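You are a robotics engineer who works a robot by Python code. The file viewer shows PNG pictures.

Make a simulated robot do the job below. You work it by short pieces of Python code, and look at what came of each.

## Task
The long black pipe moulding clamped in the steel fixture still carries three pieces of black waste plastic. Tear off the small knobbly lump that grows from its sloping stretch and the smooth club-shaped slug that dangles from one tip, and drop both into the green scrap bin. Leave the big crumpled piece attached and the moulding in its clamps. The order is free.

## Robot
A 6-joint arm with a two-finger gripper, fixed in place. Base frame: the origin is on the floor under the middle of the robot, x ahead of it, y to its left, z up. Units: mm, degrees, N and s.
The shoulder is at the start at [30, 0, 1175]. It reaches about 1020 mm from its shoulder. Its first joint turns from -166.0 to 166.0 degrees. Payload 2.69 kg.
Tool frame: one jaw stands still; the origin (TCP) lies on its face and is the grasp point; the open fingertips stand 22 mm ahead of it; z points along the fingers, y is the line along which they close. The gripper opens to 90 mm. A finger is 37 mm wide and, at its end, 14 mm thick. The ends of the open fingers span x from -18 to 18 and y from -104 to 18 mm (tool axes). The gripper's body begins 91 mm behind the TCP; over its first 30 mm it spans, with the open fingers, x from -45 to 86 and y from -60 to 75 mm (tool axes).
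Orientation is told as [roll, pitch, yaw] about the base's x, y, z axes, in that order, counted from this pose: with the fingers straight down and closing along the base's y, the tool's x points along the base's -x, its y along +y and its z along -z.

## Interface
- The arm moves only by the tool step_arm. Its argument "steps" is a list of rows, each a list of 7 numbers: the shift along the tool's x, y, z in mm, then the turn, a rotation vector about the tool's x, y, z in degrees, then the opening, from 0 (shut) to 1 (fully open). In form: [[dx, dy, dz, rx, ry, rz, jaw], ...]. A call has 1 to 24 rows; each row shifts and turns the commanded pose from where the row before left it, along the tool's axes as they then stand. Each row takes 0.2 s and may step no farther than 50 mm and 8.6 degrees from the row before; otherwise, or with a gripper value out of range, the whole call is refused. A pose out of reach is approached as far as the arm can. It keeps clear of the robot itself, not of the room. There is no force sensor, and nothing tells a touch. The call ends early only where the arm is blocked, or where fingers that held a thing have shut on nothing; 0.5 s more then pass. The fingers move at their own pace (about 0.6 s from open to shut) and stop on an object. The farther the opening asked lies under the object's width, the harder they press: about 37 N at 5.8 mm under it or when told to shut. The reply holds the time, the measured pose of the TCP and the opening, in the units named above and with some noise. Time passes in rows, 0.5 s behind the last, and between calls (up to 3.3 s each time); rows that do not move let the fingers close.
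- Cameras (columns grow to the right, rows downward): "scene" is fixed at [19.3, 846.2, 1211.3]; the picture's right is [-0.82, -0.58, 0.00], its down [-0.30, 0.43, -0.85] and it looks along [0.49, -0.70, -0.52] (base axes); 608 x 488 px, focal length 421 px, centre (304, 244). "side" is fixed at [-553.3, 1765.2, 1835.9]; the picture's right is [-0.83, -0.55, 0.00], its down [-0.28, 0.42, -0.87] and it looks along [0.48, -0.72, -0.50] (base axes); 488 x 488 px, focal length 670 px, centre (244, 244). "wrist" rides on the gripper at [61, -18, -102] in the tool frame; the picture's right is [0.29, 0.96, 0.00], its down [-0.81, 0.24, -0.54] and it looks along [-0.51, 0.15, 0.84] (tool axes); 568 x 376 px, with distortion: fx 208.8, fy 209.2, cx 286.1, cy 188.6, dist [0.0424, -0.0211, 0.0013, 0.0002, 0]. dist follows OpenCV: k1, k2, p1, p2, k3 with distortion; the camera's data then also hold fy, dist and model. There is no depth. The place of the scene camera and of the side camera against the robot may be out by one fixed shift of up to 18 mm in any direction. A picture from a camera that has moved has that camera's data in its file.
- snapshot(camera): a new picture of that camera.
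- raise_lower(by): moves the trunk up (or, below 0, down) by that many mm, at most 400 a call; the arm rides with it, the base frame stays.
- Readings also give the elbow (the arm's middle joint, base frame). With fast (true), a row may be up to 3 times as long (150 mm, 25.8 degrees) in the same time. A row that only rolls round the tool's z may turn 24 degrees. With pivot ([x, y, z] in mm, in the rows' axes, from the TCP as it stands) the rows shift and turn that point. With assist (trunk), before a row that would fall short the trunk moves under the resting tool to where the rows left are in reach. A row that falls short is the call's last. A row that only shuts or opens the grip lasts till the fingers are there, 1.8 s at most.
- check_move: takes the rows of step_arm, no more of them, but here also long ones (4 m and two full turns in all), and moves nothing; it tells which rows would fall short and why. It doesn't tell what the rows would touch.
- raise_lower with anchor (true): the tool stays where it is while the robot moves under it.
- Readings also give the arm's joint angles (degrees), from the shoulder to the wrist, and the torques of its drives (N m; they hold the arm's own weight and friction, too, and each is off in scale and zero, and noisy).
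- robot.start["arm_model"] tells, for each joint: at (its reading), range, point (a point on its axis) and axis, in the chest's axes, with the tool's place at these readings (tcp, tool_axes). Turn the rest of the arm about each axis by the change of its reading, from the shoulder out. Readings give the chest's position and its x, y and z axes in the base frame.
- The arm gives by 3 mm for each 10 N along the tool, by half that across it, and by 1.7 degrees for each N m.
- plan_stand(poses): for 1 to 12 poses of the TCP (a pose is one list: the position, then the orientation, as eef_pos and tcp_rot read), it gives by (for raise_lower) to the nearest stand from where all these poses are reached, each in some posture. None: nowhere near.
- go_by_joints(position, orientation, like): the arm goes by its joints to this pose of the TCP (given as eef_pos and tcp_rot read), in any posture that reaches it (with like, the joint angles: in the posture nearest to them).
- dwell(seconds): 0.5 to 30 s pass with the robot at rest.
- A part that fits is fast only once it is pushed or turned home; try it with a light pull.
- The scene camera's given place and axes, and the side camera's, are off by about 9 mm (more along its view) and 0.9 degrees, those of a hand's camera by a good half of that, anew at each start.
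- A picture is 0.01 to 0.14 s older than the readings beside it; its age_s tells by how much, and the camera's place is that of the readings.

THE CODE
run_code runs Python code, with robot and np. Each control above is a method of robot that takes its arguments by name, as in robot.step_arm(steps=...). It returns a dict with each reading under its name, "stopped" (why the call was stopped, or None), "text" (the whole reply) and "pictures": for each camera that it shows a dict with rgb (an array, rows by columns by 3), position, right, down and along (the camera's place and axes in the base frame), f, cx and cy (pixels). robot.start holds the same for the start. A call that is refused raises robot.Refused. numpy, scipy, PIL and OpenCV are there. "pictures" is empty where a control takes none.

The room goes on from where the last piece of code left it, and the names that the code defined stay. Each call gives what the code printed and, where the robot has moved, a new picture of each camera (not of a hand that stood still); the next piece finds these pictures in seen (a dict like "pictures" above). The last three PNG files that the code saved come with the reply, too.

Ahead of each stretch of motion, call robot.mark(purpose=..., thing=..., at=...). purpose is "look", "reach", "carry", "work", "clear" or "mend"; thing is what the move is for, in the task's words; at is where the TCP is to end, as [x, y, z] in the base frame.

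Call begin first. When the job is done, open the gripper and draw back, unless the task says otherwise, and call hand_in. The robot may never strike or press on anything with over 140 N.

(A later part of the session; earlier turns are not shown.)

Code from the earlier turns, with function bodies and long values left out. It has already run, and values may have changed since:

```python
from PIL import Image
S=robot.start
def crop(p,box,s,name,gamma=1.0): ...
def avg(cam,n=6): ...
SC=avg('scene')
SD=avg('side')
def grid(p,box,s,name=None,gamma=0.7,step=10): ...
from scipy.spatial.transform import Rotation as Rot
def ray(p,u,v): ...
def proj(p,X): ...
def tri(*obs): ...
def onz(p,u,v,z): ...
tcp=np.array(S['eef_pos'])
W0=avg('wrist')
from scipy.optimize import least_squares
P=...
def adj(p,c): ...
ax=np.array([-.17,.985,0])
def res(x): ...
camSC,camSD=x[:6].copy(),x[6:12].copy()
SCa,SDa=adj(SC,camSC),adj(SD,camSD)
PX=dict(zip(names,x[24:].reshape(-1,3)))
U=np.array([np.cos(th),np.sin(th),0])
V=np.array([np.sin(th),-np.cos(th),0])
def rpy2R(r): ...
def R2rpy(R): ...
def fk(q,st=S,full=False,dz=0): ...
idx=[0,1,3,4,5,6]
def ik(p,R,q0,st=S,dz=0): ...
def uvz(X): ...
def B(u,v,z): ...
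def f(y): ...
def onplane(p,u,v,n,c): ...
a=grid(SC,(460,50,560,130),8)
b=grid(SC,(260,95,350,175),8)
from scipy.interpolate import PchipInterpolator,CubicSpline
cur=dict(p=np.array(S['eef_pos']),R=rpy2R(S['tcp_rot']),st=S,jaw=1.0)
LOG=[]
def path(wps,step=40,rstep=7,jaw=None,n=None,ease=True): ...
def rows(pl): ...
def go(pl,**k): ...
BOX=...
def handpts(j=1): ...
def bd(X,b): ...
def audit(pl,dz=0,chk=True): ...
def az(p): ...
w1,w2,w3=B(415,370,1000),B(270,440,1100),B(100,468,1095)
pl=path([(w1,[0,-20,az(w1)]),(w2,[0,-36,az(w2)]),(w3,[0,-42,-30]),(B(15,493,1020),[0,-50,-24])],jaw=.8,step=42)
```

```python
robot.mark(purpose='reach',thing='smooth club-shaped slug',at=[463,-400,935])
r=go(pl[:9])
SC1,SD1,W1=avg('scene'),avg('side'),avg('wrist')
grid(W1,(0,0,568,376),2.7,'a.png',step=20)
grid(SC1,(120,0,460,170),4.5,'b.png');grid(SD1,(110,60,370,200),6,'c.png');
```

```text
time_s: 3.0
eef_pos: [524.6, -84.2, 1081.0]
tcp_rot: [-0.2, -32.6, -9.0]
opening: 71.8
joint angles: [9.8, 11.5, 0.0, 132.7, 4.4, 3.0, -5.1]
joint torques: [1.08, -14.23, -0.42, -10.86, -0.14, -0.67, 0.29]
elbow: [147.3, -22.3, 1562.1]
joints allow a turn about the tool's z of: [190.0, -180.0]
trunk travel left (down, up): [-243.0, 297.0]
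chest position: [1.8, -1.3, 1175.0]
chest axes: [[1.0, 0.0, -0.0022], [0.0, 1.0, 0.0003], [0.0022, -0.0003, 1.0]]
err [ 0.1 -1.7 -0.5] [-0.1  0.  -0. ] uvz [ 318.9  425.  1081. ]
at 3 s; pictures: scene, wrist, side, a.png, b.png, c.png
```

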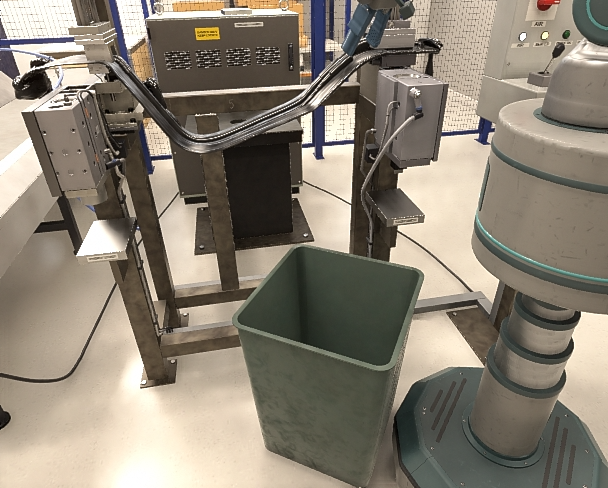

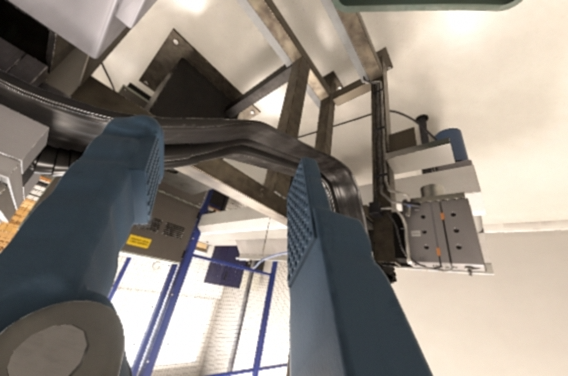

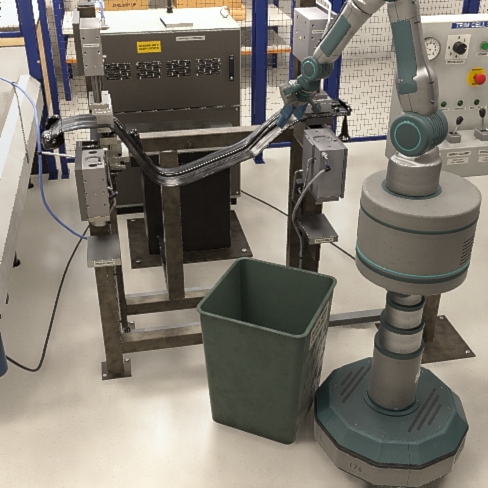

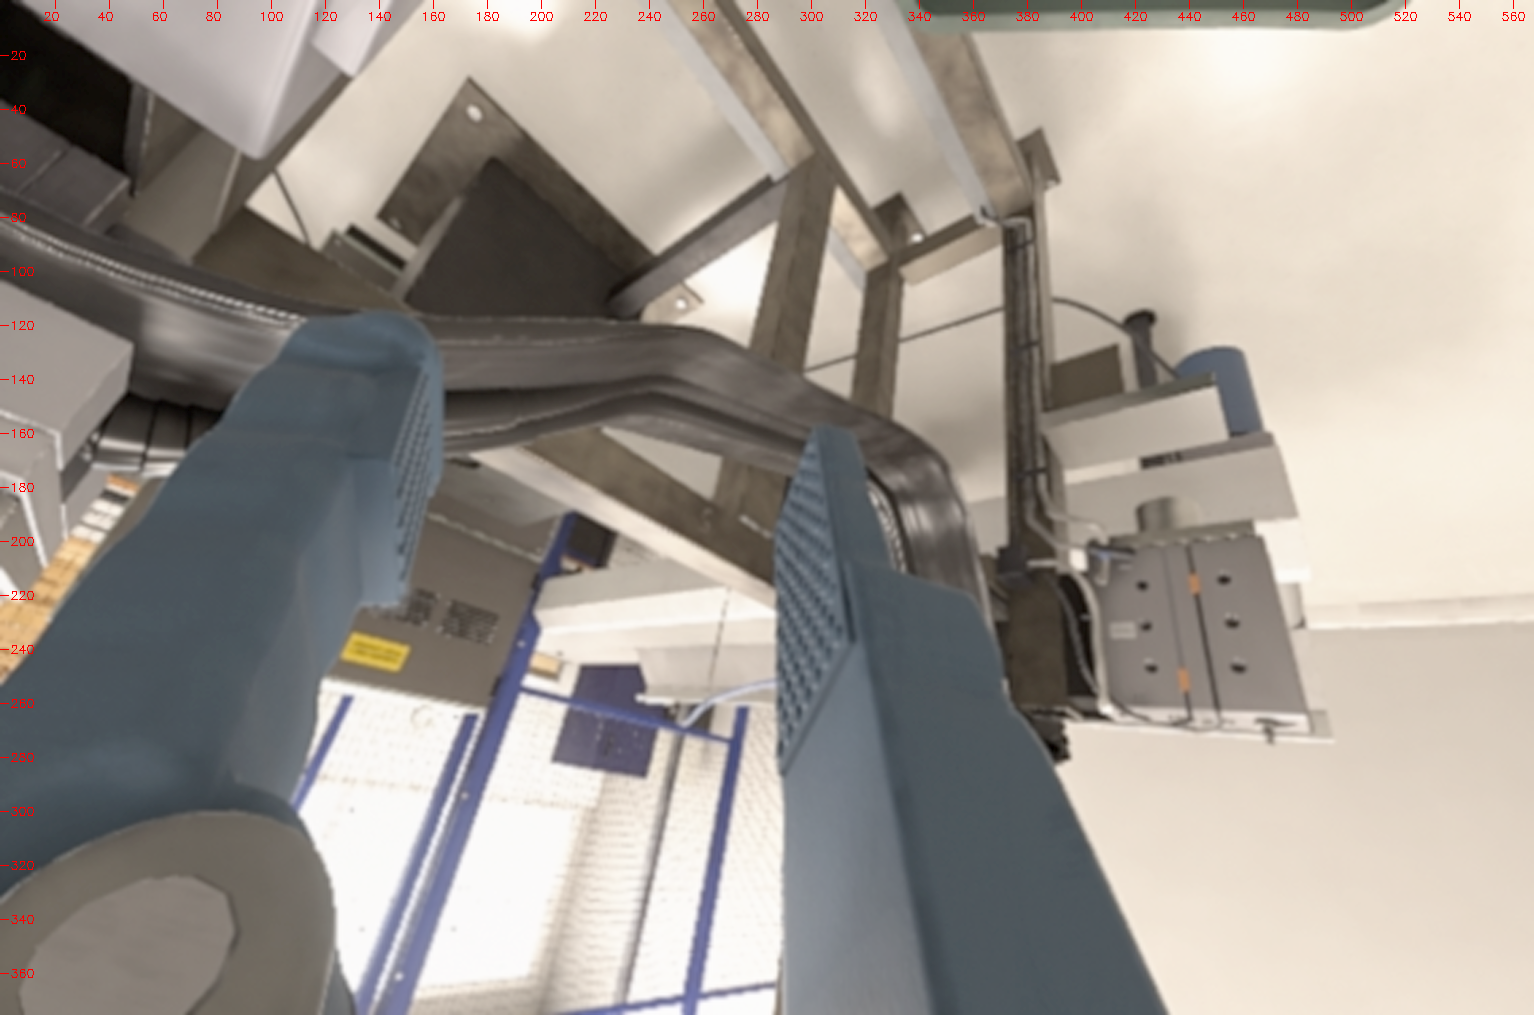

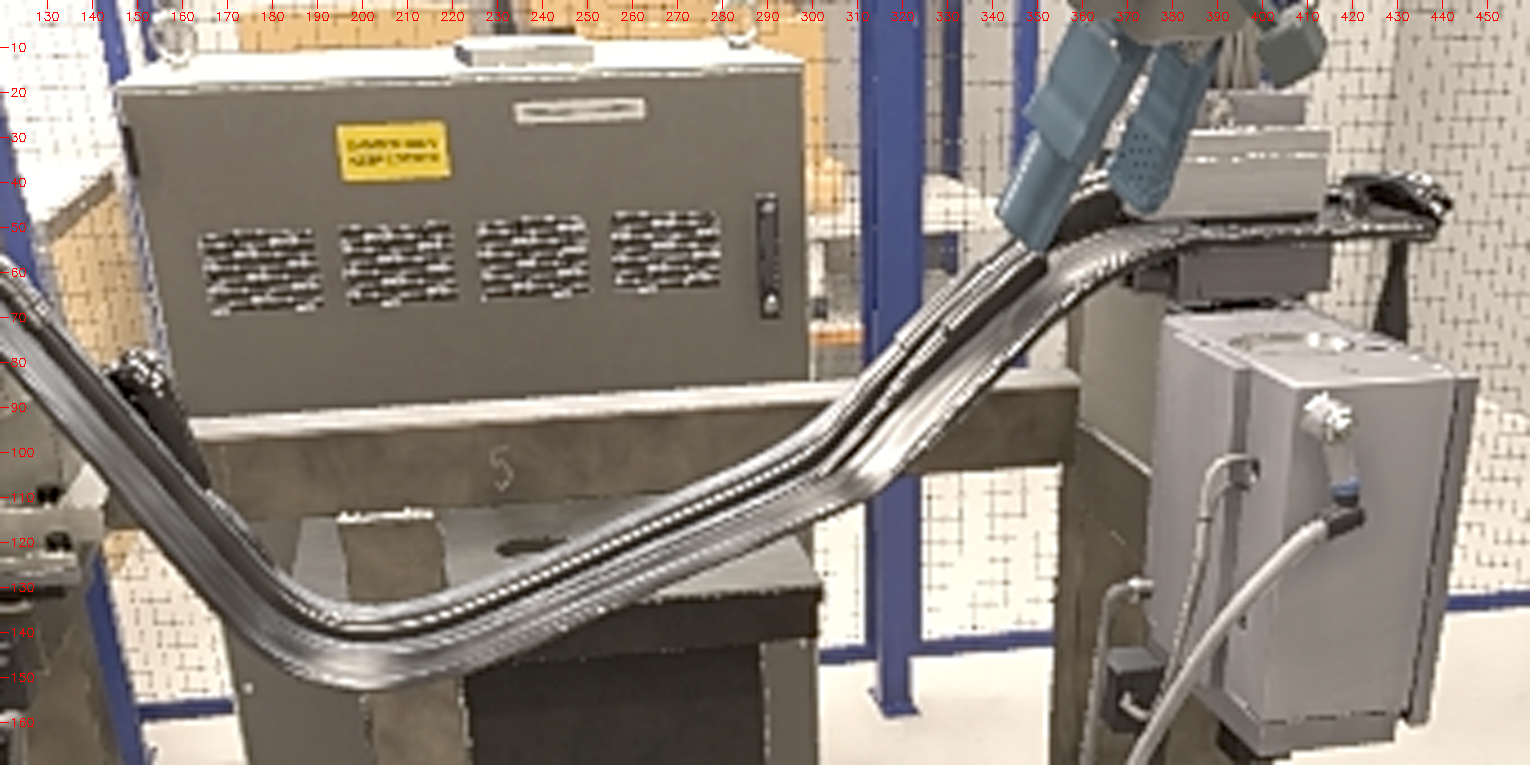

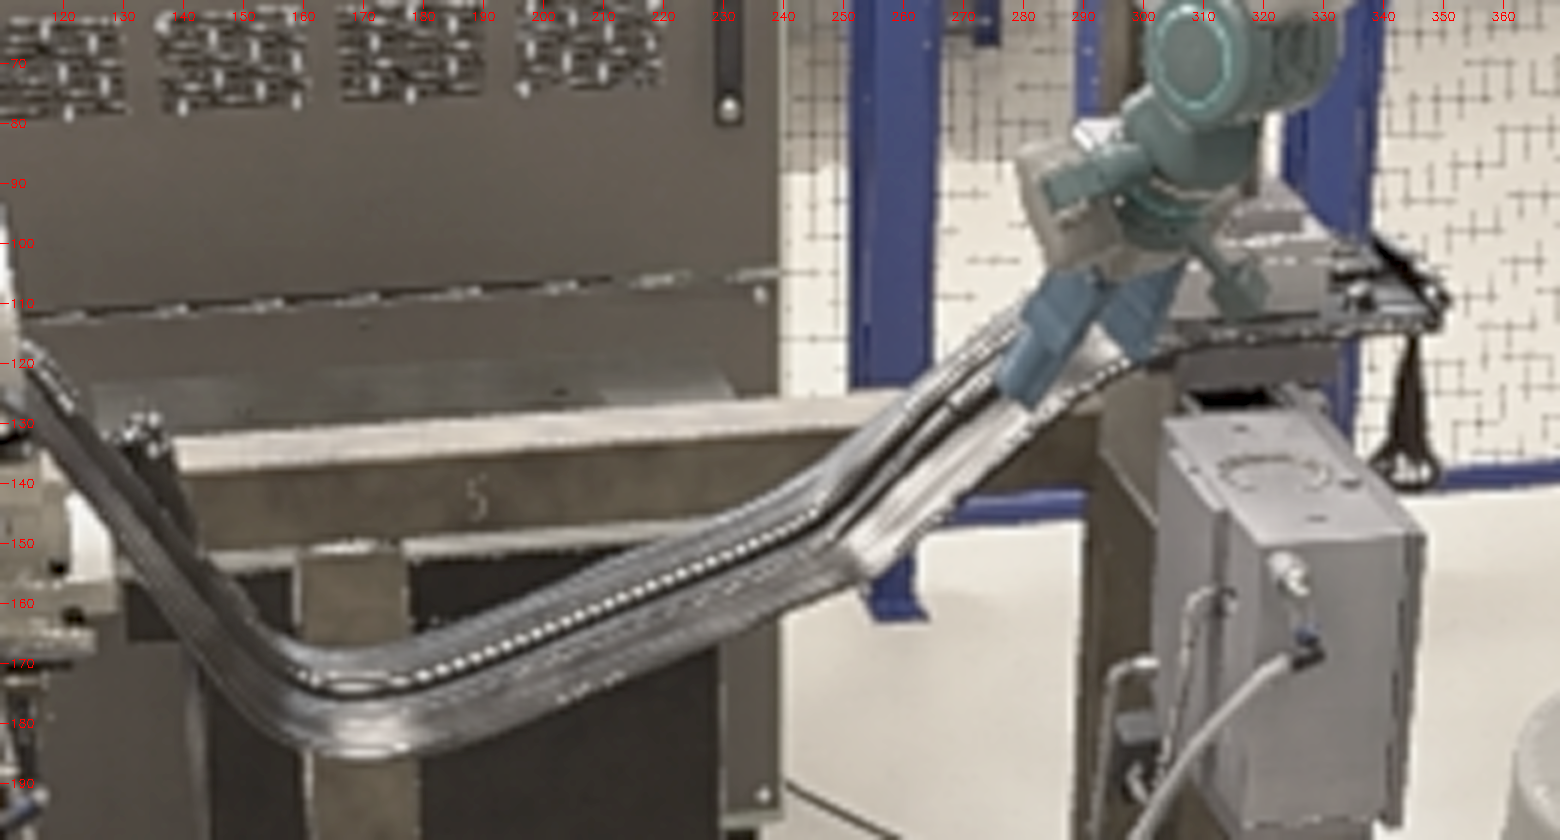

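```python
def adjw(p,c):
    A=np.array([p['right'],p['down'],p['along']]).T
    return adj(p,np.r_[A@c[:3],A@c[3:6]])
PIC={'sc':SC,'sd':SD,'w0':W0,'w1':W1}
OB={k:{c:v[i] for i,c in enumerate(['sc','sd','w0']) if v[i] is not None} for k,v in P.items()}
ZP={k:v[3] for k,v in P.items() if v[3] is not None}
OB['boxL fl']={'sc':(21,111),'sd':(74.5,170),'w1':(493.5,274)};OB['boxL fr']={'sc':(71,109),'sd':(104,167.5),'w1':(485,263.5)}
for k,v in{'b3':(339,87.3),'b4':(252,111.5),'b5':(175,41),'c1':(392,66),'c2':(385,46.3),'boxR bl':(95,58),'clampR bl':(48.5,127),'yellow':(139,241),'shelfL fr':(449.5,142)}.items():OB[k]['w1']=v
KN=[('sc',tcp+[0,13,-22],(306.5,191.5)),('sd',tcp+[0,13,-22],(250.5,219.3))]
T=np.array(r['eef_pos'])+rpy2R(r['tcp_rot'])@[0,13,22];KN+=[('sc',T,(345.5,51)),('sd',T,(278.3,126.3))]
KN+=[('sd',np.array([371.3,58.9,1389])+ax*63,(298.5,44)),('sd',np.array([30.3,.8,1174.8])+ax*70,(413.3,137.3))]
xc=np.r_[camSC,camSD,np.zeros(6),np.zeros(3)]
def cams(x):return {k:(adj(p,x[:6]) if k=='sc' else adj(p,x[6:12]) if k=='sd' else adjw(p,x[12:18])) for k,p in PIC.items()}
def pj(p,X):
    d=X-p['position'];z=d@p['along'];a=d@p['right']/z;b=d@p['down']/z
    if 'dist' in p:
        k1,k2,p1,p2,k3=p['dist'];r2=a*a+b*b;f=1+k1*r2+k2*r2*r2
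        a,b=a*f+2*p1*a*b+p2*(r2+2*a*a),b*f+p1*(r2+2*b*b)+2*p2*a*b
    return np.array([p['cx']+p['f']*a,p['cy']+p.get('fy',p['f'])*b])
def BA(show=None):
    global xc,CA,SCa,SDa
    names=list(OB);cs=cams(xc)
    X0=np.array([tri(*[(cs[c],*o) for c,o in OB[k].items()])[0] for k in names])
    def res(x):
        cs=cams(x);sh=x[18:21];X=x[21:].reshape(-1,3)
        r=list((x[0:3]-sh)/7)+list(x[3:6]/.7)+list((x[6:9]-sh)/7)+list(x[9:12]/.7)+list(x[12:15]/3.5)+list(x[15:18]/.45)+list(sh/9)
        for k,Y in zip(names,X):
            for c,o in OB[k].items():r+=list((pj(cs[c],Y)-o)/((1. if c[0]=='w' else .5)*(3 if 'bin' in k else 1)))
            if k in ZP:r.append((Y[2]-ZP[k])/5)
        for c,Y,o in KN:r+=list((pj(cs[c],Y)-o)/1)
        return np.array(r)
    s=least_squares(res,np.r_[xc,X0.ravel()],loss='soft_l1',x_scale='jac')
    xc=s.x[:21];print(np.round(xc,2).tolist(),s.cost);CA=cams(xc);SCa,SDa=CA['sc'],CA['sd']
    for k,Y in zip(names,s.x[21:].reshape(-1,3)):
        PX[k]=Y
        if show is None or k in show:print(k,Y,uvz(Y),{c:round(float(np.linalg.norm(pj(CA[c],Y)-o)),1) for c,o in OB[k].items()})
BA()
```

```text
[8.44, -5.7, -12.43, 1.05, -0.81, -1.23, -7.38, 3.43, 0.4, -0.02, -0.07, 0.16, 1.43, -1.3, 1.99, 0.27, 0.33, -0.29, 0.26, -0.75, -3.59] 65.67469228158141
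b1 [1083.4  339.5   13.7] [1015.1  508.4   13.7] {'sc': 0.0, 'sd': 0.1}
b2 [1073.8  217.9   13.5] [923.7 589.2  13.5] {'sc': 0.1, 'sd': 0.2}
b3 [1147.2   95.1  104.8] [891.3 728.5 104.8] {'sc': 5.5, 'sd': 0.7, 'w0': 6.2, 'w1': 5.7}
b4 [1563.8 -407.    17.1] [ 842.2 1379.1   17.1] {'sc': 0.4, 'sd': 0.4, 'w0': 0.3, 'w1': 0.4}
b5 [1165.6 -805.3   17.5] [ 279.1 1388.9   17.5] {'sc': 0.3, 'sd': 0.2, 'w1': 0.5}
c1 [1082.9  358.3    0.4] [1027.9  494.5    0.4] {'sc': 0.4, 'sd': 0.4, 'w1': 0.9}
c2 [998.8 274.5  -0.5] [909.1 496.3  -0.5] {'sc': 0.2, 'sd': 0.2, 'w1': 0.4}
clip [1068.5  201.5  162.6] [908.5 597.3 162.6] {'sc': 0.2, 'sd': 0.4, 'w0': 1.0}
lump [1058.3   73.6  976.2] [812.4 682.2 976.2] {'sc': 0.2, 'sd': 0.2}
lumptop [1063.9   67.4  987.3] [812.1 690.6 987.3] {'sc': 0.4, 'sd': 0.6}
tipR [ 421.6 -397.8 1047. ] [  27.  579. 1047.] {'sc': 0.3, 'sd': 0.5}
tipRf [ 430.7 -403.4 1027.2] [  29.6  589.4 1027.2] {'sc': 0.2, 'sd': 0.3}
boxR fr [ 322.1 -166.2  997. ] [116.2 343.3 997. ] {'sc': 0.1, 'sd': 0.2}
boxR fl [ 394.  -103.2  996.3] [211.7 348.  996.3] {'sc': 0.0, 'sd': 0.0}
boxR bl [ 530.7 -238.7  999.9] [215.9 540.4 999.9] {'sc': 0.6, 'sd': 0.4, 'w1': 0.7}
boxR br [ 465.3 -295.  1001.3] [ 129.8  535.4 1001.3] {'sc': 0.0, 'sd': 0.0}
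boxR lowr [ 322.6 -166.9  816.2] [116.1 344.2 816.2] {'sc': 0.1, 'sd': 0.1}
boxR lowl [ 396.5 -112.   799.8] [207.4 356.  799.8] {'sc': 0.0, 'sd': 0.1}
clampR tr [ 484.6 -352.7 1088.1] [ 103.6  590.3 1088.1] {'sc': 0.1, 'sd': 0.2}
clampR bl [ 579.6 -293.1 1037.8] [ 213.3  613.5 1037.8] {'sc': 1.6, 'sd': 0.6, 'w1': 0.8}
shelf fr [ 336.5 -178.1  654. ] [118.4 361.8 654. ] {'sc': 0.2, 'sd': 0.2}
shelf fl [ 419.4 -117.3  646.5] [220.2 375.7 646.5] {'sc': 0.1, 'sd': 0.1}
shelf br [ 468.5 -311.3  650. ] [120.7 549.4 650. ] {'sc': 0.1, 'sd': 0.1}
five [ 982.5 -149.3  882.2] [603.  789.9 882.2] {'sc': 0.2, 'sd': 0.2}
binFL [597.2 323.7 530.4] [654.5 182.  530.4] {'sc': 0.5, 'sd': 1.5, 'w0': 2.0}
binBL [681.9 -49.5 509.3] [456.1 509.3 509.3] {'sc': 0.2, 'sd': 0.4, 'w0': 1.5}
binFR [234.  240.8 505.7] [335.5 -10.7 505.7] {'sc': 0.2, 'sd': 0.3}
binBR [296.5 -96.8 532.5] [146.  275.6 532.5] {'sc': 0.2, 'sd': 0.3}
yellow [1830.8 -905.2  983.5] [ 688.2 1923.   983.5] {'sc': 0.1, 'sd': 0.0, 'w1': 0.3}
shelfL fl [956.  459.6 659.4] [1006.9  333.5  659.4] {'sc': 0.3, 'sd': 0.7}
shelfL fr [881.3 378.5 652.3] [896.8 339.9 652.3] {'sc': 0.3, 'sd': 0.6, 'w1': 0.2}
shelfL br [994.7 261.6 661.7] [897.2 502.8 661.7] {'sc': 0.1, 'sd': 0.2}
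bigtop [1288.6  240.1 1039.7] [1093.7  722.5 1039.7] {'sc': 0.3, 'sd': 0.4}
boxL fl [ 937.3  470.  1001.7] [1000.7  313.  1001.7] {'sc': 0.4, 'sd': 1.1, 'w1': 0.8}
boxL fr [885.4 400.5 996.6] [915.1 327.  996.6] {'sc': 0.1, 'sd': 0.2, 'w1': 0.2}
at 3 s; pictures: none, as the robot has not moved
```

```python
OB['b3b']={'w0':OB['b3'].pop('w0'),'w1':OB['b3'].pop('w1')};ZP['b3b']=14
OB['lampy']={'sc':(544.5,34.7),'sd':(426.3,104.3)};OB['air']={'sc':(538,23),'sd':(419.5,97.5)};OB['deskback']={'sc':(482.5,75),'sd':(388,126.5)}
BA()
s=least_squares(f,[450,-400,1020,980,1020,960,930]);print(s.x,s.fun,uvz([*s.x[:2],0]))
```

```text
[7.75, -6.5, -13.32, 0.98, -0.82, -1.16, -8.63, 0.87, -1.25, -0.04, -0.08, 0.23, 2.68, -1.28, 1.68, 0.18, 0.38, -0.37, -0.21, -1.97, -4.57] 22.507255024274333
b1 [1083.5  338.5   13.5] [1014.6  509.2   13.5] {'sc': 0.1, 'sd': 0.1}
b2 [1074.2  216.8   13.3] [923.3 590.2  13.3] {'sc': 0.1, 'sd': 0.2}
b3 [1233.7   11.1   13.9] [895.1 849.   13.9] {'sc': 0.0, 'sd': 0.0}
b4 [1563.6 -405.6   18.4] [ 843.  1378.    18.4] {'sc': 0.5, 'sd': 0.4, 'w0': 0.1, 'w1': 0.2}
b5 [1167.3 -805.5   18.3] [ 280.1 1390.3   18.3] {'sc': 0.2, 'sd': 0.2, 'w1': 0.2}
c1 [1082.4  357.8    0.9] [1027.2  494.5    0.9] {'sc': 0.3, 'sd': 0.3, 'w1': 0.5}
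c2 [998.4 274.    0.3] [908.5 496.4   0.3] {'sc': 0.1, 'sd': 0.1, 'w1': 0.1}
clip [1066.2  202.6  165.2] [907.7 594.9 165.2] {'sc': 0.2, 'sd': 0.4, 'w0': 0.7}
lump [1056.7   75.1  976.8] [812.4 680.  976.8] {'sc': 0.2, 'sd': 0.2}
lumptop [1062.3   68.9  987.9] [812.1 688.4 987.9] {'sc': 0.4, 'sd': 0.6}
tipR [ 421.3 -395.1 1048.1] [  28.6  576.9 1048.1] {'sc': 0.3, 'sd': 0.4}
tipRf [ 430.4 -400.9 1028.3] [  31.1  587.3 1028.3] {'sc': 0.2, 'sd': 0.2}
boxR fr [ 322.  -165.   997.8] [117.  342.3 997.8] {'sc': 0.2, 'sd': 0.2}
boxR fl [ 393.7 -101.9  997. ] [212.4 346.8 997. ] {'sc': 0.0, 'sd': 0.0}
boxR bl [ 530.  -236.4 1000.9] [ 217.   538.2 1000.9] {'sc': 0.6, 'sd': 0.5, 'w1': 0.7}
boxR br [ 464.8 -292.7 1002.4] [ 131.   533.4 1002.4] {'sc': 0.1, 'sd': 0.1}
boxR lowr [ 322.5 -165.7  817.3] [116.9 343.2 817.3] {'sc': 0.1, 'sd': 0.1}
boxR lowl [ 396.  -110.4  801.1] [208.1 354.5 801.1] {'sc': 0.1, 'sd': 0.1}
clampR tr [ 484.2 -350.2 1089. ] [ 105.   588.2 1089. ] {'sc': 0.2, 'sd': 0.2}
clampR bl [ 578.6 -290.3 1038.7] [ 214.6  610.8 1038.7] {'sc': 1.7, 'sd': 0.6, 'w1': 0.8}
shelf fr [ 336.5 -177.3  655.3] [118.9 361.3 655.3] {'sc': 0.1, 'sd': 0.1}
shelf fl [ 419.  -116.1  647.9] [220.7 374.6 647.9] {'sc': 0.1, 'sd': 0.1}
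shelf br [ 467.7 -308.5  652.3] [122.1 546.8 652.3] {'sc': 0.1, 'sd': 0.1}
five [ 980.5 -146.7  883.5] [603.4 786.6 883.5] {'sc': 0.1, 'sd': 0.2}
binFL [596.  324.2 532. ] [653.9 180.8 532. ] {'sc': 0.5, 'sd': 1.4, 'w0': 1.7}
binBL [680.5 -47.4 511.7] [456.6 506.8 511.7] {'sc': 0.2, 'sd': 0.4, 'w0': 1.2}
binFR [234.1 239.6 505.8] [334.8  -9.7 505.8] {'sc': 0.2, 'sd': 0.3}
binBR [296.8 -97.3 533.2] [145.9 276.2 533.2] {'sc': 0.3, 'sd': 0.3}
yellow [1826.6 -898.6  985.8] [ 689.8 1915.2  985.8] {'sc': 0.0, 'sd': 0.1, 'w1': 0.4}
shelfL fl [955.  459.6 659.7] [1006.2  332.8  659.7] {'sc': 0.3, 'sd': 0.7}
shelfL fr [879.7 379.  653.2] [896.  338.5 653.2] {'sc': 0.3, 'sd': 0.7, 'w1': 0.4}
shelfL br [993.8 261.8 662.2] [896.8 502.  662.2] {'sc': 0.1, 'sd': 0.1}
bigtop [1286.8  241.5 1040. ] [1093.4  720.2 1040. ] {'sc': 0.3, 'sd': 0.4}
boxL fl [ 935.1  470.8 1001.9] [ 999.7  310.9 1001.9] {'sc': 0.4, 'sd': 1.1, 'w1': 0.9}
boxL fr [883.5 401.4 996.9] [914.4 325.  996.9] {'sc': 0.1, 'sd': 0.1, 'w1': 0.1}
b3b [1245.7  131.4   13.9] [987.4 770.8  13.9] {'w0': 0.1, 'w1': 0.1}
lampy [ 199.7 -545.7 1067.1] [-235.4  531.3 1067.1] {'sc': 0.1, 'sd': 0.2}
air [ 218.2 -517.2 1096.3] [-202.3  523.7 1096.3] {'sc': 0.2, 'sd': 0.2}
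deskback [ 338.7 -554.1  953.4] [-141.3  633.9  953.4] {'sc': 0.0, 'sd': 0.0}
[ 463.8 -435.8 1018.1  975.6 1000.8  950.   920.2] [ 0.2  0.  -0.2 -0.   0.1  0.  -0.1 -0.  -0.1 -0. ] [ 30.9 635.7   0. ]
at 3 s; pictures: none, as the robot has not moved
```

```python
BOX['boxR']=((116,222),(305,540),(795,1005));BOX['clampR']=((100,230),(580,800),(995,1420));BOX['tip']=((25,300),(573,700),(1022,1060));BOX['postR']=((117,230),(530,850),(0,1000))
pl=path([(B(200,460,1108),[0,-39,-23.5]),(B(95,478,1088),[0,-43,-30]),(B(8,508,1010),[0,-52,-24])],jaw=.8,step=42)
audit(pl,chk=False)
```

```text
[ 302.  430. 1087.] [ -0. -34. -11.] [ 11.  11. 134. -16.   2.  16.] e0 hand 55 boxR arm 199 clampR
[ 265.  442. 1098.] [ -0. -36. -16.] [  15.    8.  136. -102.    1.  103.] e0 hand 64 boxR arm 199 clampR
[ 228.  453. 1105.] [ -0. -38. -21.] [  20.    6.  138. -164.    2.  164.] e0 hand 65 clampR arm 199 clampR
[ 189.  462. 1108.] [  0. -39. -25.] [  24.    5.  140. -164.    4.  164.] e5 hand 60 clampR arm 199 clampR
[ 150.  469. 1105.] [  0. -41. -28.] [  28.    5.  141. -164.    6.  164.] e12 hand 62 clampR arm 200 clampR
[ 111.  475. 1095.] [ -0. -42. -30.] [  32.    5.  143. -164.    9.  162.] e24 hand 56 tip arm 200 clampR
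[  77.  482. 1077.] [  0. -44. -30.] [  35.    8.  144. -164.   14.  161.] e44 hand 47 tip arm 199 clampR
[  48.  492. 1053.] [  0. -47. -28.] [  36.   12.  144. -164.   20.  159.] e70 hand 49 tip arm 176 boxR
[  21.  502. 1025.] [  0. -50. -26.] [  38.   18.  144. -164.   27.  158.] e99 hand 44 tip arm 148 boxR
[   8.  508. 1010.] [  0. -52. -24.] [  38.   21.  144. -164.   31.  157.] e115 hand 41 tip arm 132 boxR
at 3 s; pictures: none, as the robot has not moved
```

```python
def jpath(qs,n,jaw=None,endpose=None,ease=True):
    st=cur['st'];Q=np.array([st['joint angles']]+[list(q) for q in qs],float)
    F=[fk(q,st) for q in Q]
    s=np.r_[0,np.cumsum([max(np.linalg.norm(F[i+1][0]-F[i][0])/42,np.degrees(Rot.from_matrix(F[i][1].T@F[i+1][1]).magnitude())/7.5) for i in range(len(qs))])]
    sp=PchipInterpolator(s,Q);w=np.ones(n)
    if ease:w[0]=w[-1]=.5
    t=np.cumsum(w)/w.sum();d0=cur['p']-F[0][0]
    out=[]
    for ti in t:
        T,R=fk(sp(ti*s[-1]),st);out.append((T+d0*(1-ti),Rot.from_matrix(R).as_matrix(),cur['jaw'] if jaw is None else jaw))
    return out
qe,e=ik(B(8,508,1010),rpy2R([0,-52,-24]),[60,23,0,145,-44,-41,11],cur['st']);print(qe,e)
qm,e=ik(B(95,480,1090),rpy2R([0,-44,-31]),[42,6,0,146,-31,-16,21],cur['st']);print(qm,e)
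w=B(205,464,1108);qa,e=ik(w,rpy2R([0,-41,az(w)+.3]),[24,4,0,140,-3,-4,3],cur['st']);print(qa,e)
pl=jpath([qa,qm,qe],10)
audit(pl)
```

```text
[ 60.5  27.2   0.  142.9 -42.1 -44.3   8.3] 1.1886027394721709e-05
[ 39.6   7.3   0.  144.7 -21.  -16.7  13.9] 7.663900704464472e-05
[ 23.1   6.    0.  139.8   1.6  -6.8  -1.5] 9.136314998787226e-05
[ 304.  431. 1089.] [ -0. -35. -11.] [ 11.  11. 134. -14.   1.  14.] e0 hand 57 boxR arm 200 clampR
[ 269.  445. 1101.] [ -0. -38. -15.] [ 15.   8. 136.  12.  -2. -12.] e0 hand 68 clampR arm 201 clampR
[ 230.  458. 1106.] [ -0. -40. -20.] [ 20.   7. 139.   6.  -5.  -6.] e0 hand 60 clampR arm 201 clampR
[ 189.  468. 1103.] [  0. -41. -26.] [ 25.   7. 141.   2.  -9.  -2.] e0 hand 56 clampR arm 199 clampR
[ 148.  471. 1093.] [  1. -42. -30.] [ 31.   7. 143.  -6. -12.   6.] e0 hand 58 tip arm 201 clampR
[ 111.  475. 1088.] [  1. -43. -32.] [ 37.   7. 145. -16. -15.  12.] e0 hand 54 tip arm 202 boxR
[  77.  489. 1087.] [ -2. -46. -29.] [ 43.   9. 145. -24. -20.  13.] e0 hand 46 tip arm 177 panel
[  47.  500. 1064.] [ -2. -48. -27.] [ 50.  14. 144. -32. -28.  13.] e0 hand 45 tip arm 147 panel
[  21.  506. 1028.] [ -1. -50. -25.] [ 57.  23. 144. -39. -39.  11.] e0 hand 40 tip arm 121 panel
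[   8.  508. 1010.] [  0. -52. -24.] [ 60.  27. 143. -42. -44.   8.] e0 hand 41 tip arm 103 joy
every row is in reach
at 3 s; pictures: scene, wrist, side
```

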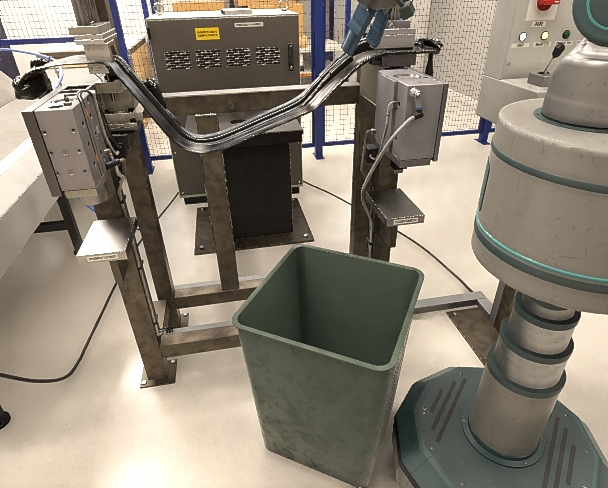

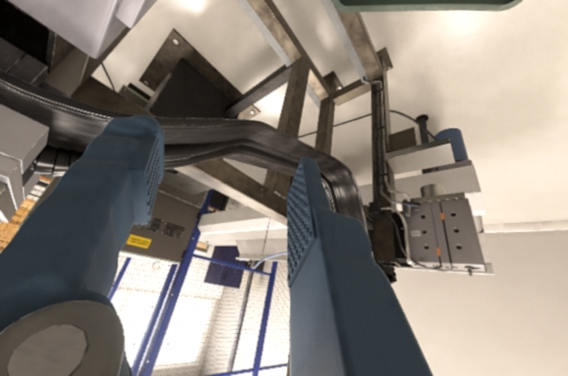

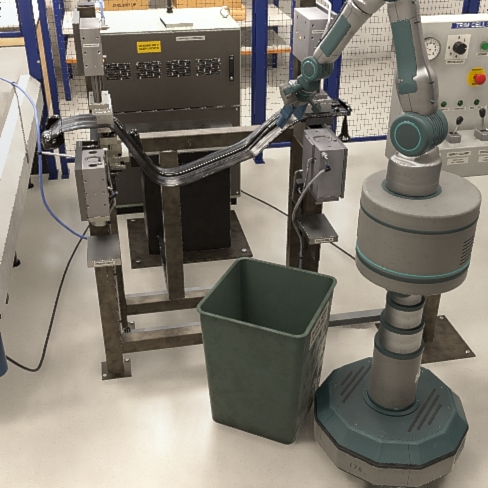

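```python
r=go(pl);R2=r
SC2,SD2,W2=avg('scene'),avg('side'),avg('wrist')
grid(W2,(0,0,568,376),2.7,'a.png',step=20)
grid(SC2,(380,0,560,140),7,'b.png');
```

```text
time_s: 5.6
eef_pos: [355.9, -362.6, 1010.6]
tcp_rot: [-0.2, -51.8, -23.9]
opening: 71.8
joint angles: [61.7, 26.5, 0.0, 143.1, -43.7, -44.0, 8.9]
joint torques: [0.61, -16.3, 0.87, -6.6, 0.33, -1.06, 0.28]
elbow: [130.3, -190.1, 1520.2]
joints allow a turn about the tool's z of: [160.0, -180.0]
trunk travel left (down, up): [-243.0, 297.0]
chest position: [2.6, -2.4, 1174.4]
chest axes: [[1.0, 0.0, -0.0015], [0.0, 1.0, 0.0016], [0.0015, -0.0016, 1.0]]
err [-2.7 -2.7  0.6] [ 0.1  0.2 -0.1] uvz [   4.1  508.1 1010.6]
at 6 s; pictures: scene, wrist, side, a.png, b.png
```

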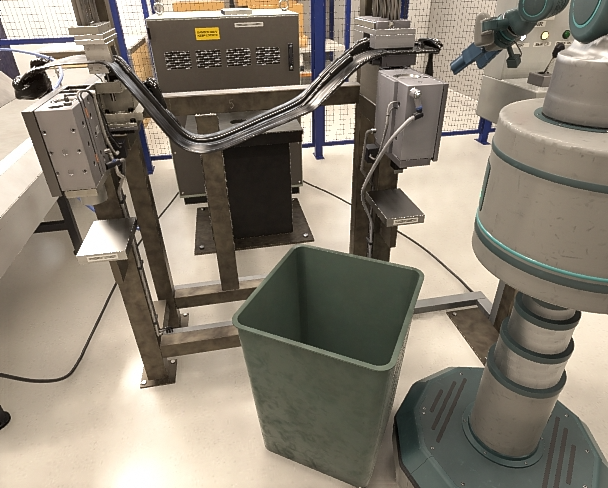

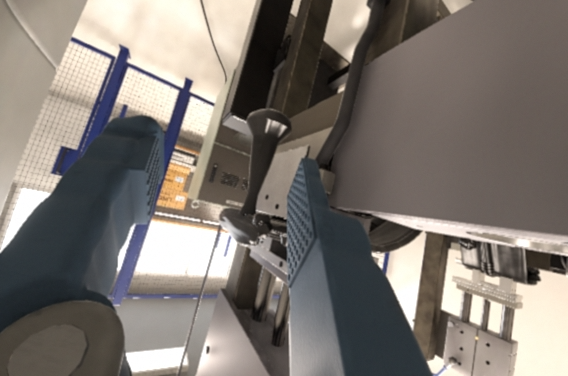

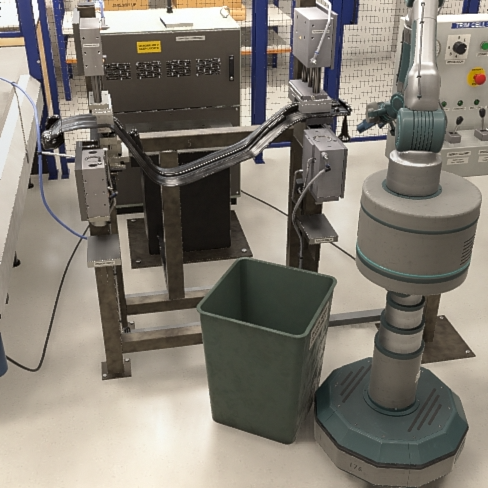

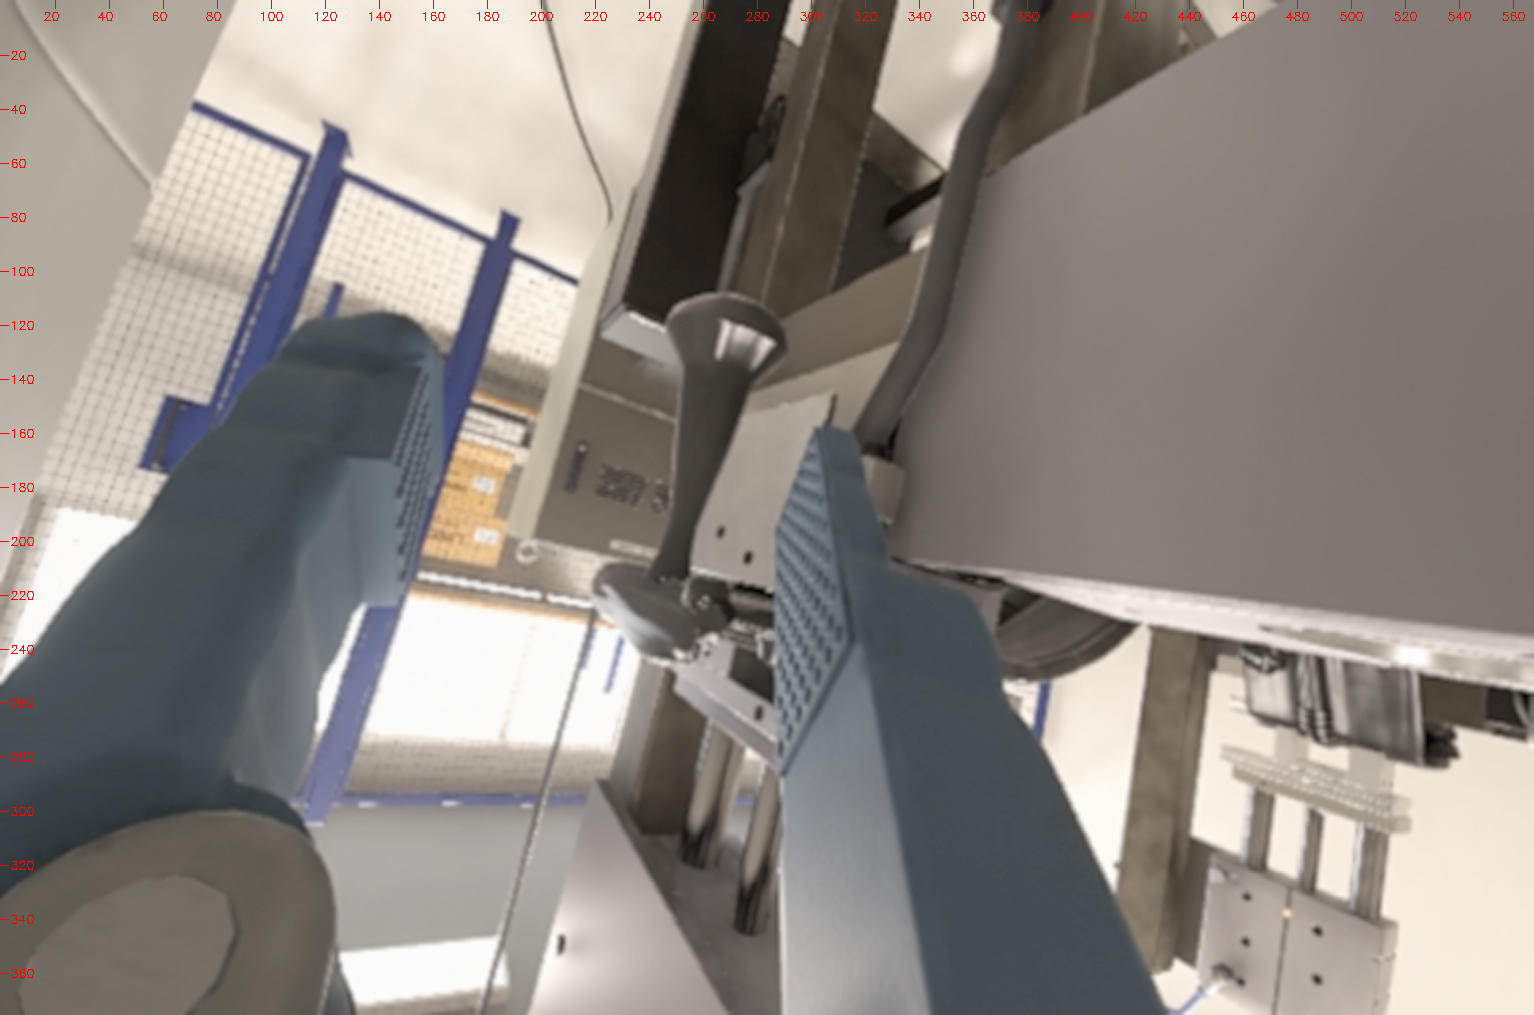

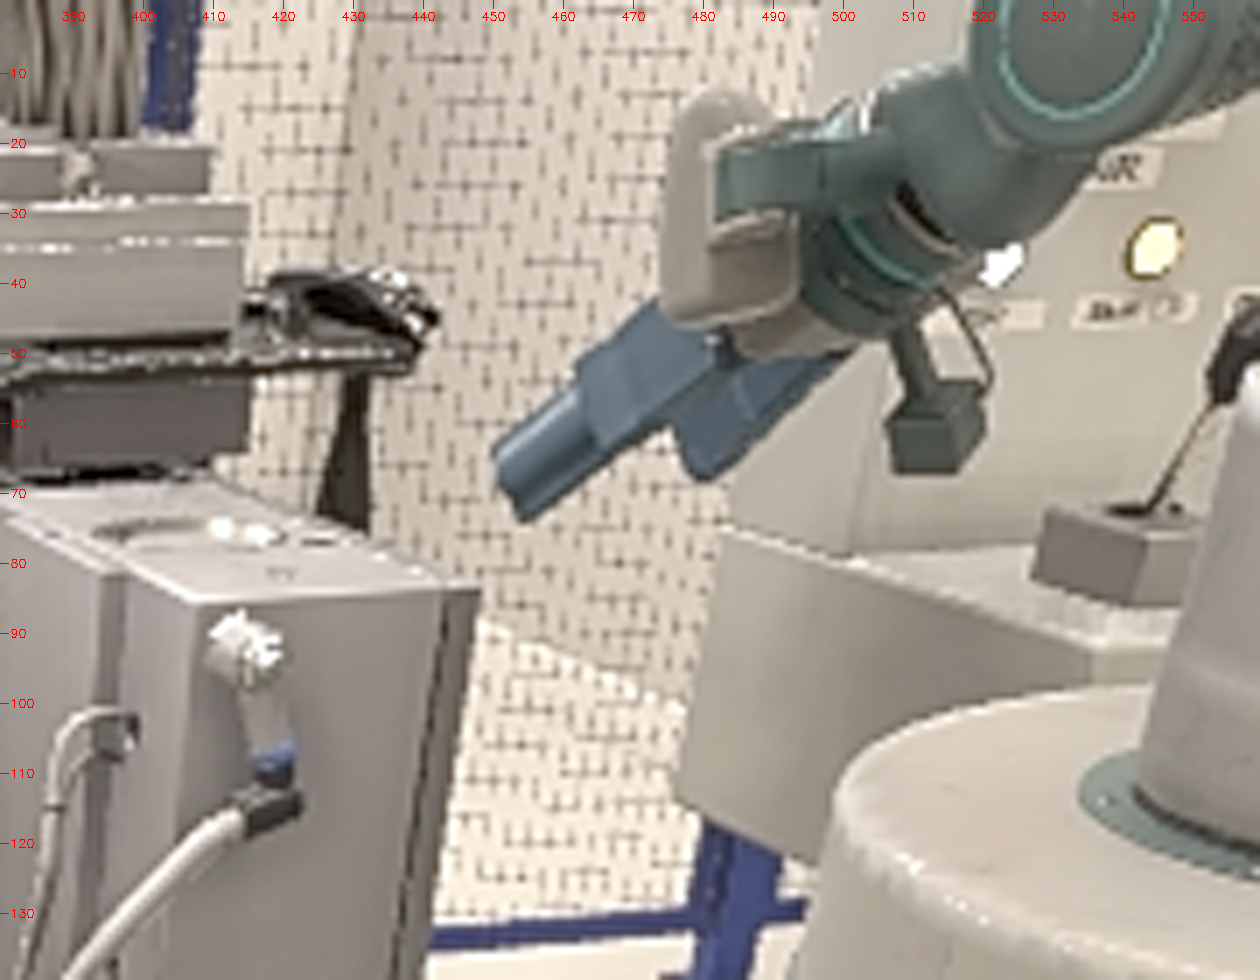

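```python
PIC['w2']=W2
OB['bulb']={'sd':(343.6,137.3),'w2':(268.8,122.5)}
OB['eye']={'sc':(283.5,5),'sd':(224,12.5),'w2':(194.5,204)}
T=np.array(r['eef_pos'])+rpy2R(r['tcp_rot'])@[0,13,22];KN+=[('sc',T,(451.8,69.7))]
BA(['bulb','eye','tipR','boxR br','boxR fr','lump','deskback'])
w=CA['w2']
def f(y):
    r=[]
    for p,(a,b),z in zip([SCa,SCa,SDa,SDa,SDa,w,w,w],[(430.3,54),(428.6,70),(345,117),(344.2,130),(343.6,137.5),(268.8,122.5),(247.5,213),(261,158)],y[2:]):
        r+=list(proj(p,[y[0],y[1],z])-(a,b))
    return r
s=least_squares(f,[450,-400,1020,980,1020,960,930,930,1020,960]);print(s.x,s.fun,uvz([*s.x[:2],0]))
SL=s.x[:2]
n=np.r_[SL,0]-w['position'];n[2]=0;n/=np.linalg.norm(n);c=np.r_[SL,0]@n
for a,b in[((246.5,118),(291,127)),((251.5,138),(279,144)),((250.5,156),(272,161)),((249,180),(262,184)),((245,201),(256,204))]:
    A,Bb=onplane(w,*a,n,c),onplane(w,*b,n,c);print(uvz(A),uvz(Bb),np.linalg.norm(A-Bb))
print(uvz(w['position']))
for px in[(320,160),(336,120),(355,50),(333,208),(363,66),(223,122),(308,146)]:
    print(px,[uvz(onplane(w,*px,U,u)) for u in(95,110,125)])
grid(W2,(200,90,350,260),6,'a.png');
```

```text
[6.68, -6.09, -12.99, 0.96, -0.8, -1.1, -8.93, 2.37, -0.81, -0.06, -0.05, 0.24, 1.64, -0.44, 2.28, 0.24, 0.49, -0.39, -0.56, -1.26, -4.29] 24.776763679519558
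lump [1056.7   76.5  977. ] [813.2 679.  977. ] {'sc': 0.2, 'sd': 0.2}
tipR [ 421.5 -394.2 1048.7] [  29.4  576.4 1048.7] {'sc': 0.3, 'sd': 0.4}
boxR fr [ 321.8 -163.6  998.5] [117.8 341.2 998.5] {'sc': 0.2, 'sd': 0.2}
boxR br [ 464.8 -291.6 1003. ] [ 131.8  532.6 1003. ] {'sc': 0.1, 'sd': 0.1}
deskback [ 339.1 -553.8  954. ] [-140.8  633.9  954. ] {'sc': 0.1, 'sd': 0.1}
bulb [ 459.1 -425.6  924.3] [ 34.6 625.1 924.3] {'sd': 0.3, 'w2': 0.3}
eye [ 1699.  -1401.1  1091.5] [ 248.8 2188.1 1091.5] {'sc': 0.2, 'sd': 0.4, 'w2': 1.4}
[ 459.8 -424.3 1020.2  978.1 1005.3  954.7  925.   923.8 1030.8  967. ] [ 0.4  0.   0.1  0.  -0.1 -0.  -0.3 -0.  -0.3 -0.   1.2  0.3 -1.  -0.3
 -0.1 -0. ] [ 36.  624.6   0. ]
[ 11.1 635.  926.7] [ 59.2 615.  921.1] 52.36683383604426
[ 21.4 630.7 947.6] [ 51.  618.4 945.2] 32.12892747321874
[ 25.2 629.1 968.1] [ 48.2 619.6 966.9] 24.9280472118595
[ 30.  627.1 995. ] [ 44.  621.3 995.6] 15.137680468494
[  31.6  626.5 1018.7] [  43.2  621.7 1019.1] 12.532471431788444
[ -54.7  406.3 1023.9]
(320, 160) [array([ 95. , 592.8, 951.9]), array([110. , 611.5, 944.7]), array([125. , 630.2, 937.5])]
(336, 120) [array([ 95. , 580.6, 905.1]), array([110. , 598.1, 893.2]), array([125. , 615.6, 881.3])]
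(355, 50) [array([ 95. , 575.1, 819.6]), array([110. , 592. , 799.1]), array([125. , 608.9, 778.7])]
(333, 208) [array([  95. ,  556.5, 1005.7]), array([ 110. ,  571.6, 1003.8]), array([ 125. ,  586.6, 1002. ])]
(363, 66) [array([ 95. , 557.1, 849.7]), array([110. , 572.2, 832.2]), array([125. , 587.4, 814.8])]
(223, 122) [array([  95. , 1210.4,  737.6]), array([ 110., 1291.,  709.]), array([ 125. , 1371.6,  680.3])]
(308, 146) [array([ 95. , 623.4, 929.5]), array([110. , 645.1, 920.1]), array([125. , 666.9, 910.6])]
at 6 s; pictures: a.png
```

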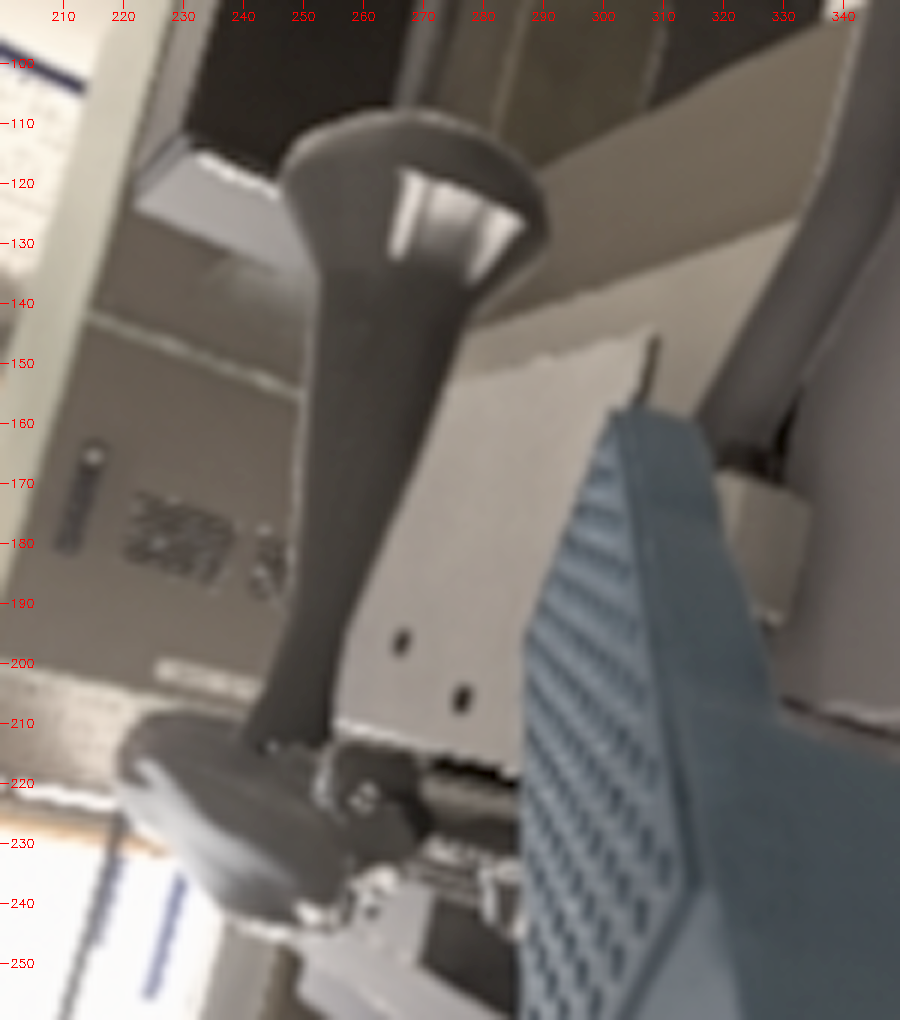

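```python
print(robot.snapshot(camera='wrist')['text'])
Rg=rpy2R([0,-75,-20]);C0=np.r_[SL,964]
G=C0+Rg@[0,16,0]
pre=G+Rg@[0,10,-55]
BOX['hose']=((95,125),(570,620),(700,1000))
pl=path([(pre,Rg)],step=30,rstep=6)
audit(pl+[(G,Rg,.8)],chk=False)
```

```text
taken
[  12.  515. 1006.] [  0. -55. -24.] [ 61.  29. 143. -41. -49.   6.] e0 hand 35 tip arm 96 joy
[ 19. 530. 998.] [  0. -61. -23.] [ 61.  35. 141. -40. -58.   3.] e0 hand 26 tip arm 84 joy
[ 26. 544. 990.] [  0. -66. -22.] [ 61.  40. 139. -39. -66.   0.] e0 hand 25 tip arm 76 joy
[ 33. 558. 982.] [  0. -72. -21.] [ 60.  46. 137. -39. -74.  -2.] e0 hand 29 tip arm 57 desk
[ 36. 565. 978.] [ -0. -75. -20.] [ 60.  48. 135. -39. -77.  -2.] e0 hand 32 tip arm 45 desk
[ 50. 618. 964.] [ -0. -75. -20.] [ 56.  51. 127. -36. -73.   1.] e0 hand 23 hose arm 46 desk
at 6 s; pictures: none, as the robot has not moved
```

```python
robot.mark(purpose='reach',thing='smooth club-shaped slug',at=G.round().tolist())
r=go(pl);R3=r
W3=avg('wrist');PIC['w3']=W3
w=adjw(W3,xc[12:18])
print(proj(w,[np.r_[SL,z] for z in(924,946,967,995,1019)]))
grid(W3,(120,20,400,330),4,'a.png');
```

```text
time_s: 7.8
eef_pos: [417.8, -382.5, 977.9]
tcp_rot: [0.6, -74.6, -20.7]
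opening: 71.8
joint angles: [60.4, 47.4, 0.0, 135.5, -39.8, -77.0, -1.8]
joint torques: [1.52, -21.19, 0.09, -3.21, -0.04, -1.41, 0.21]
elbow: [190.9, -283.1, 1420.0]
joints allow a turn about the tool's z of: [170.0, -170.0]
trunk travel left (down, up): [-243.0, 297.0]
chest position: [1.7, -2.3, 1172.9]
chest axes: [[1.0, 0.0, -0.0019], [0.0, 1.0, 0.0022], [0.0019, -0.0022, 1.0]]
err [-1.  -0.8 -0.3] [0.1 0.4 0.2] uvz [ 34.8 565.4 977.9]
[[264.1  85.6]
 [256.7 116.9]
 [250.1 144.5]
 [241.9 178.3]
 [235.4 204.9]]
at 8 s; pictures: scene, wrist, side, a.png
```

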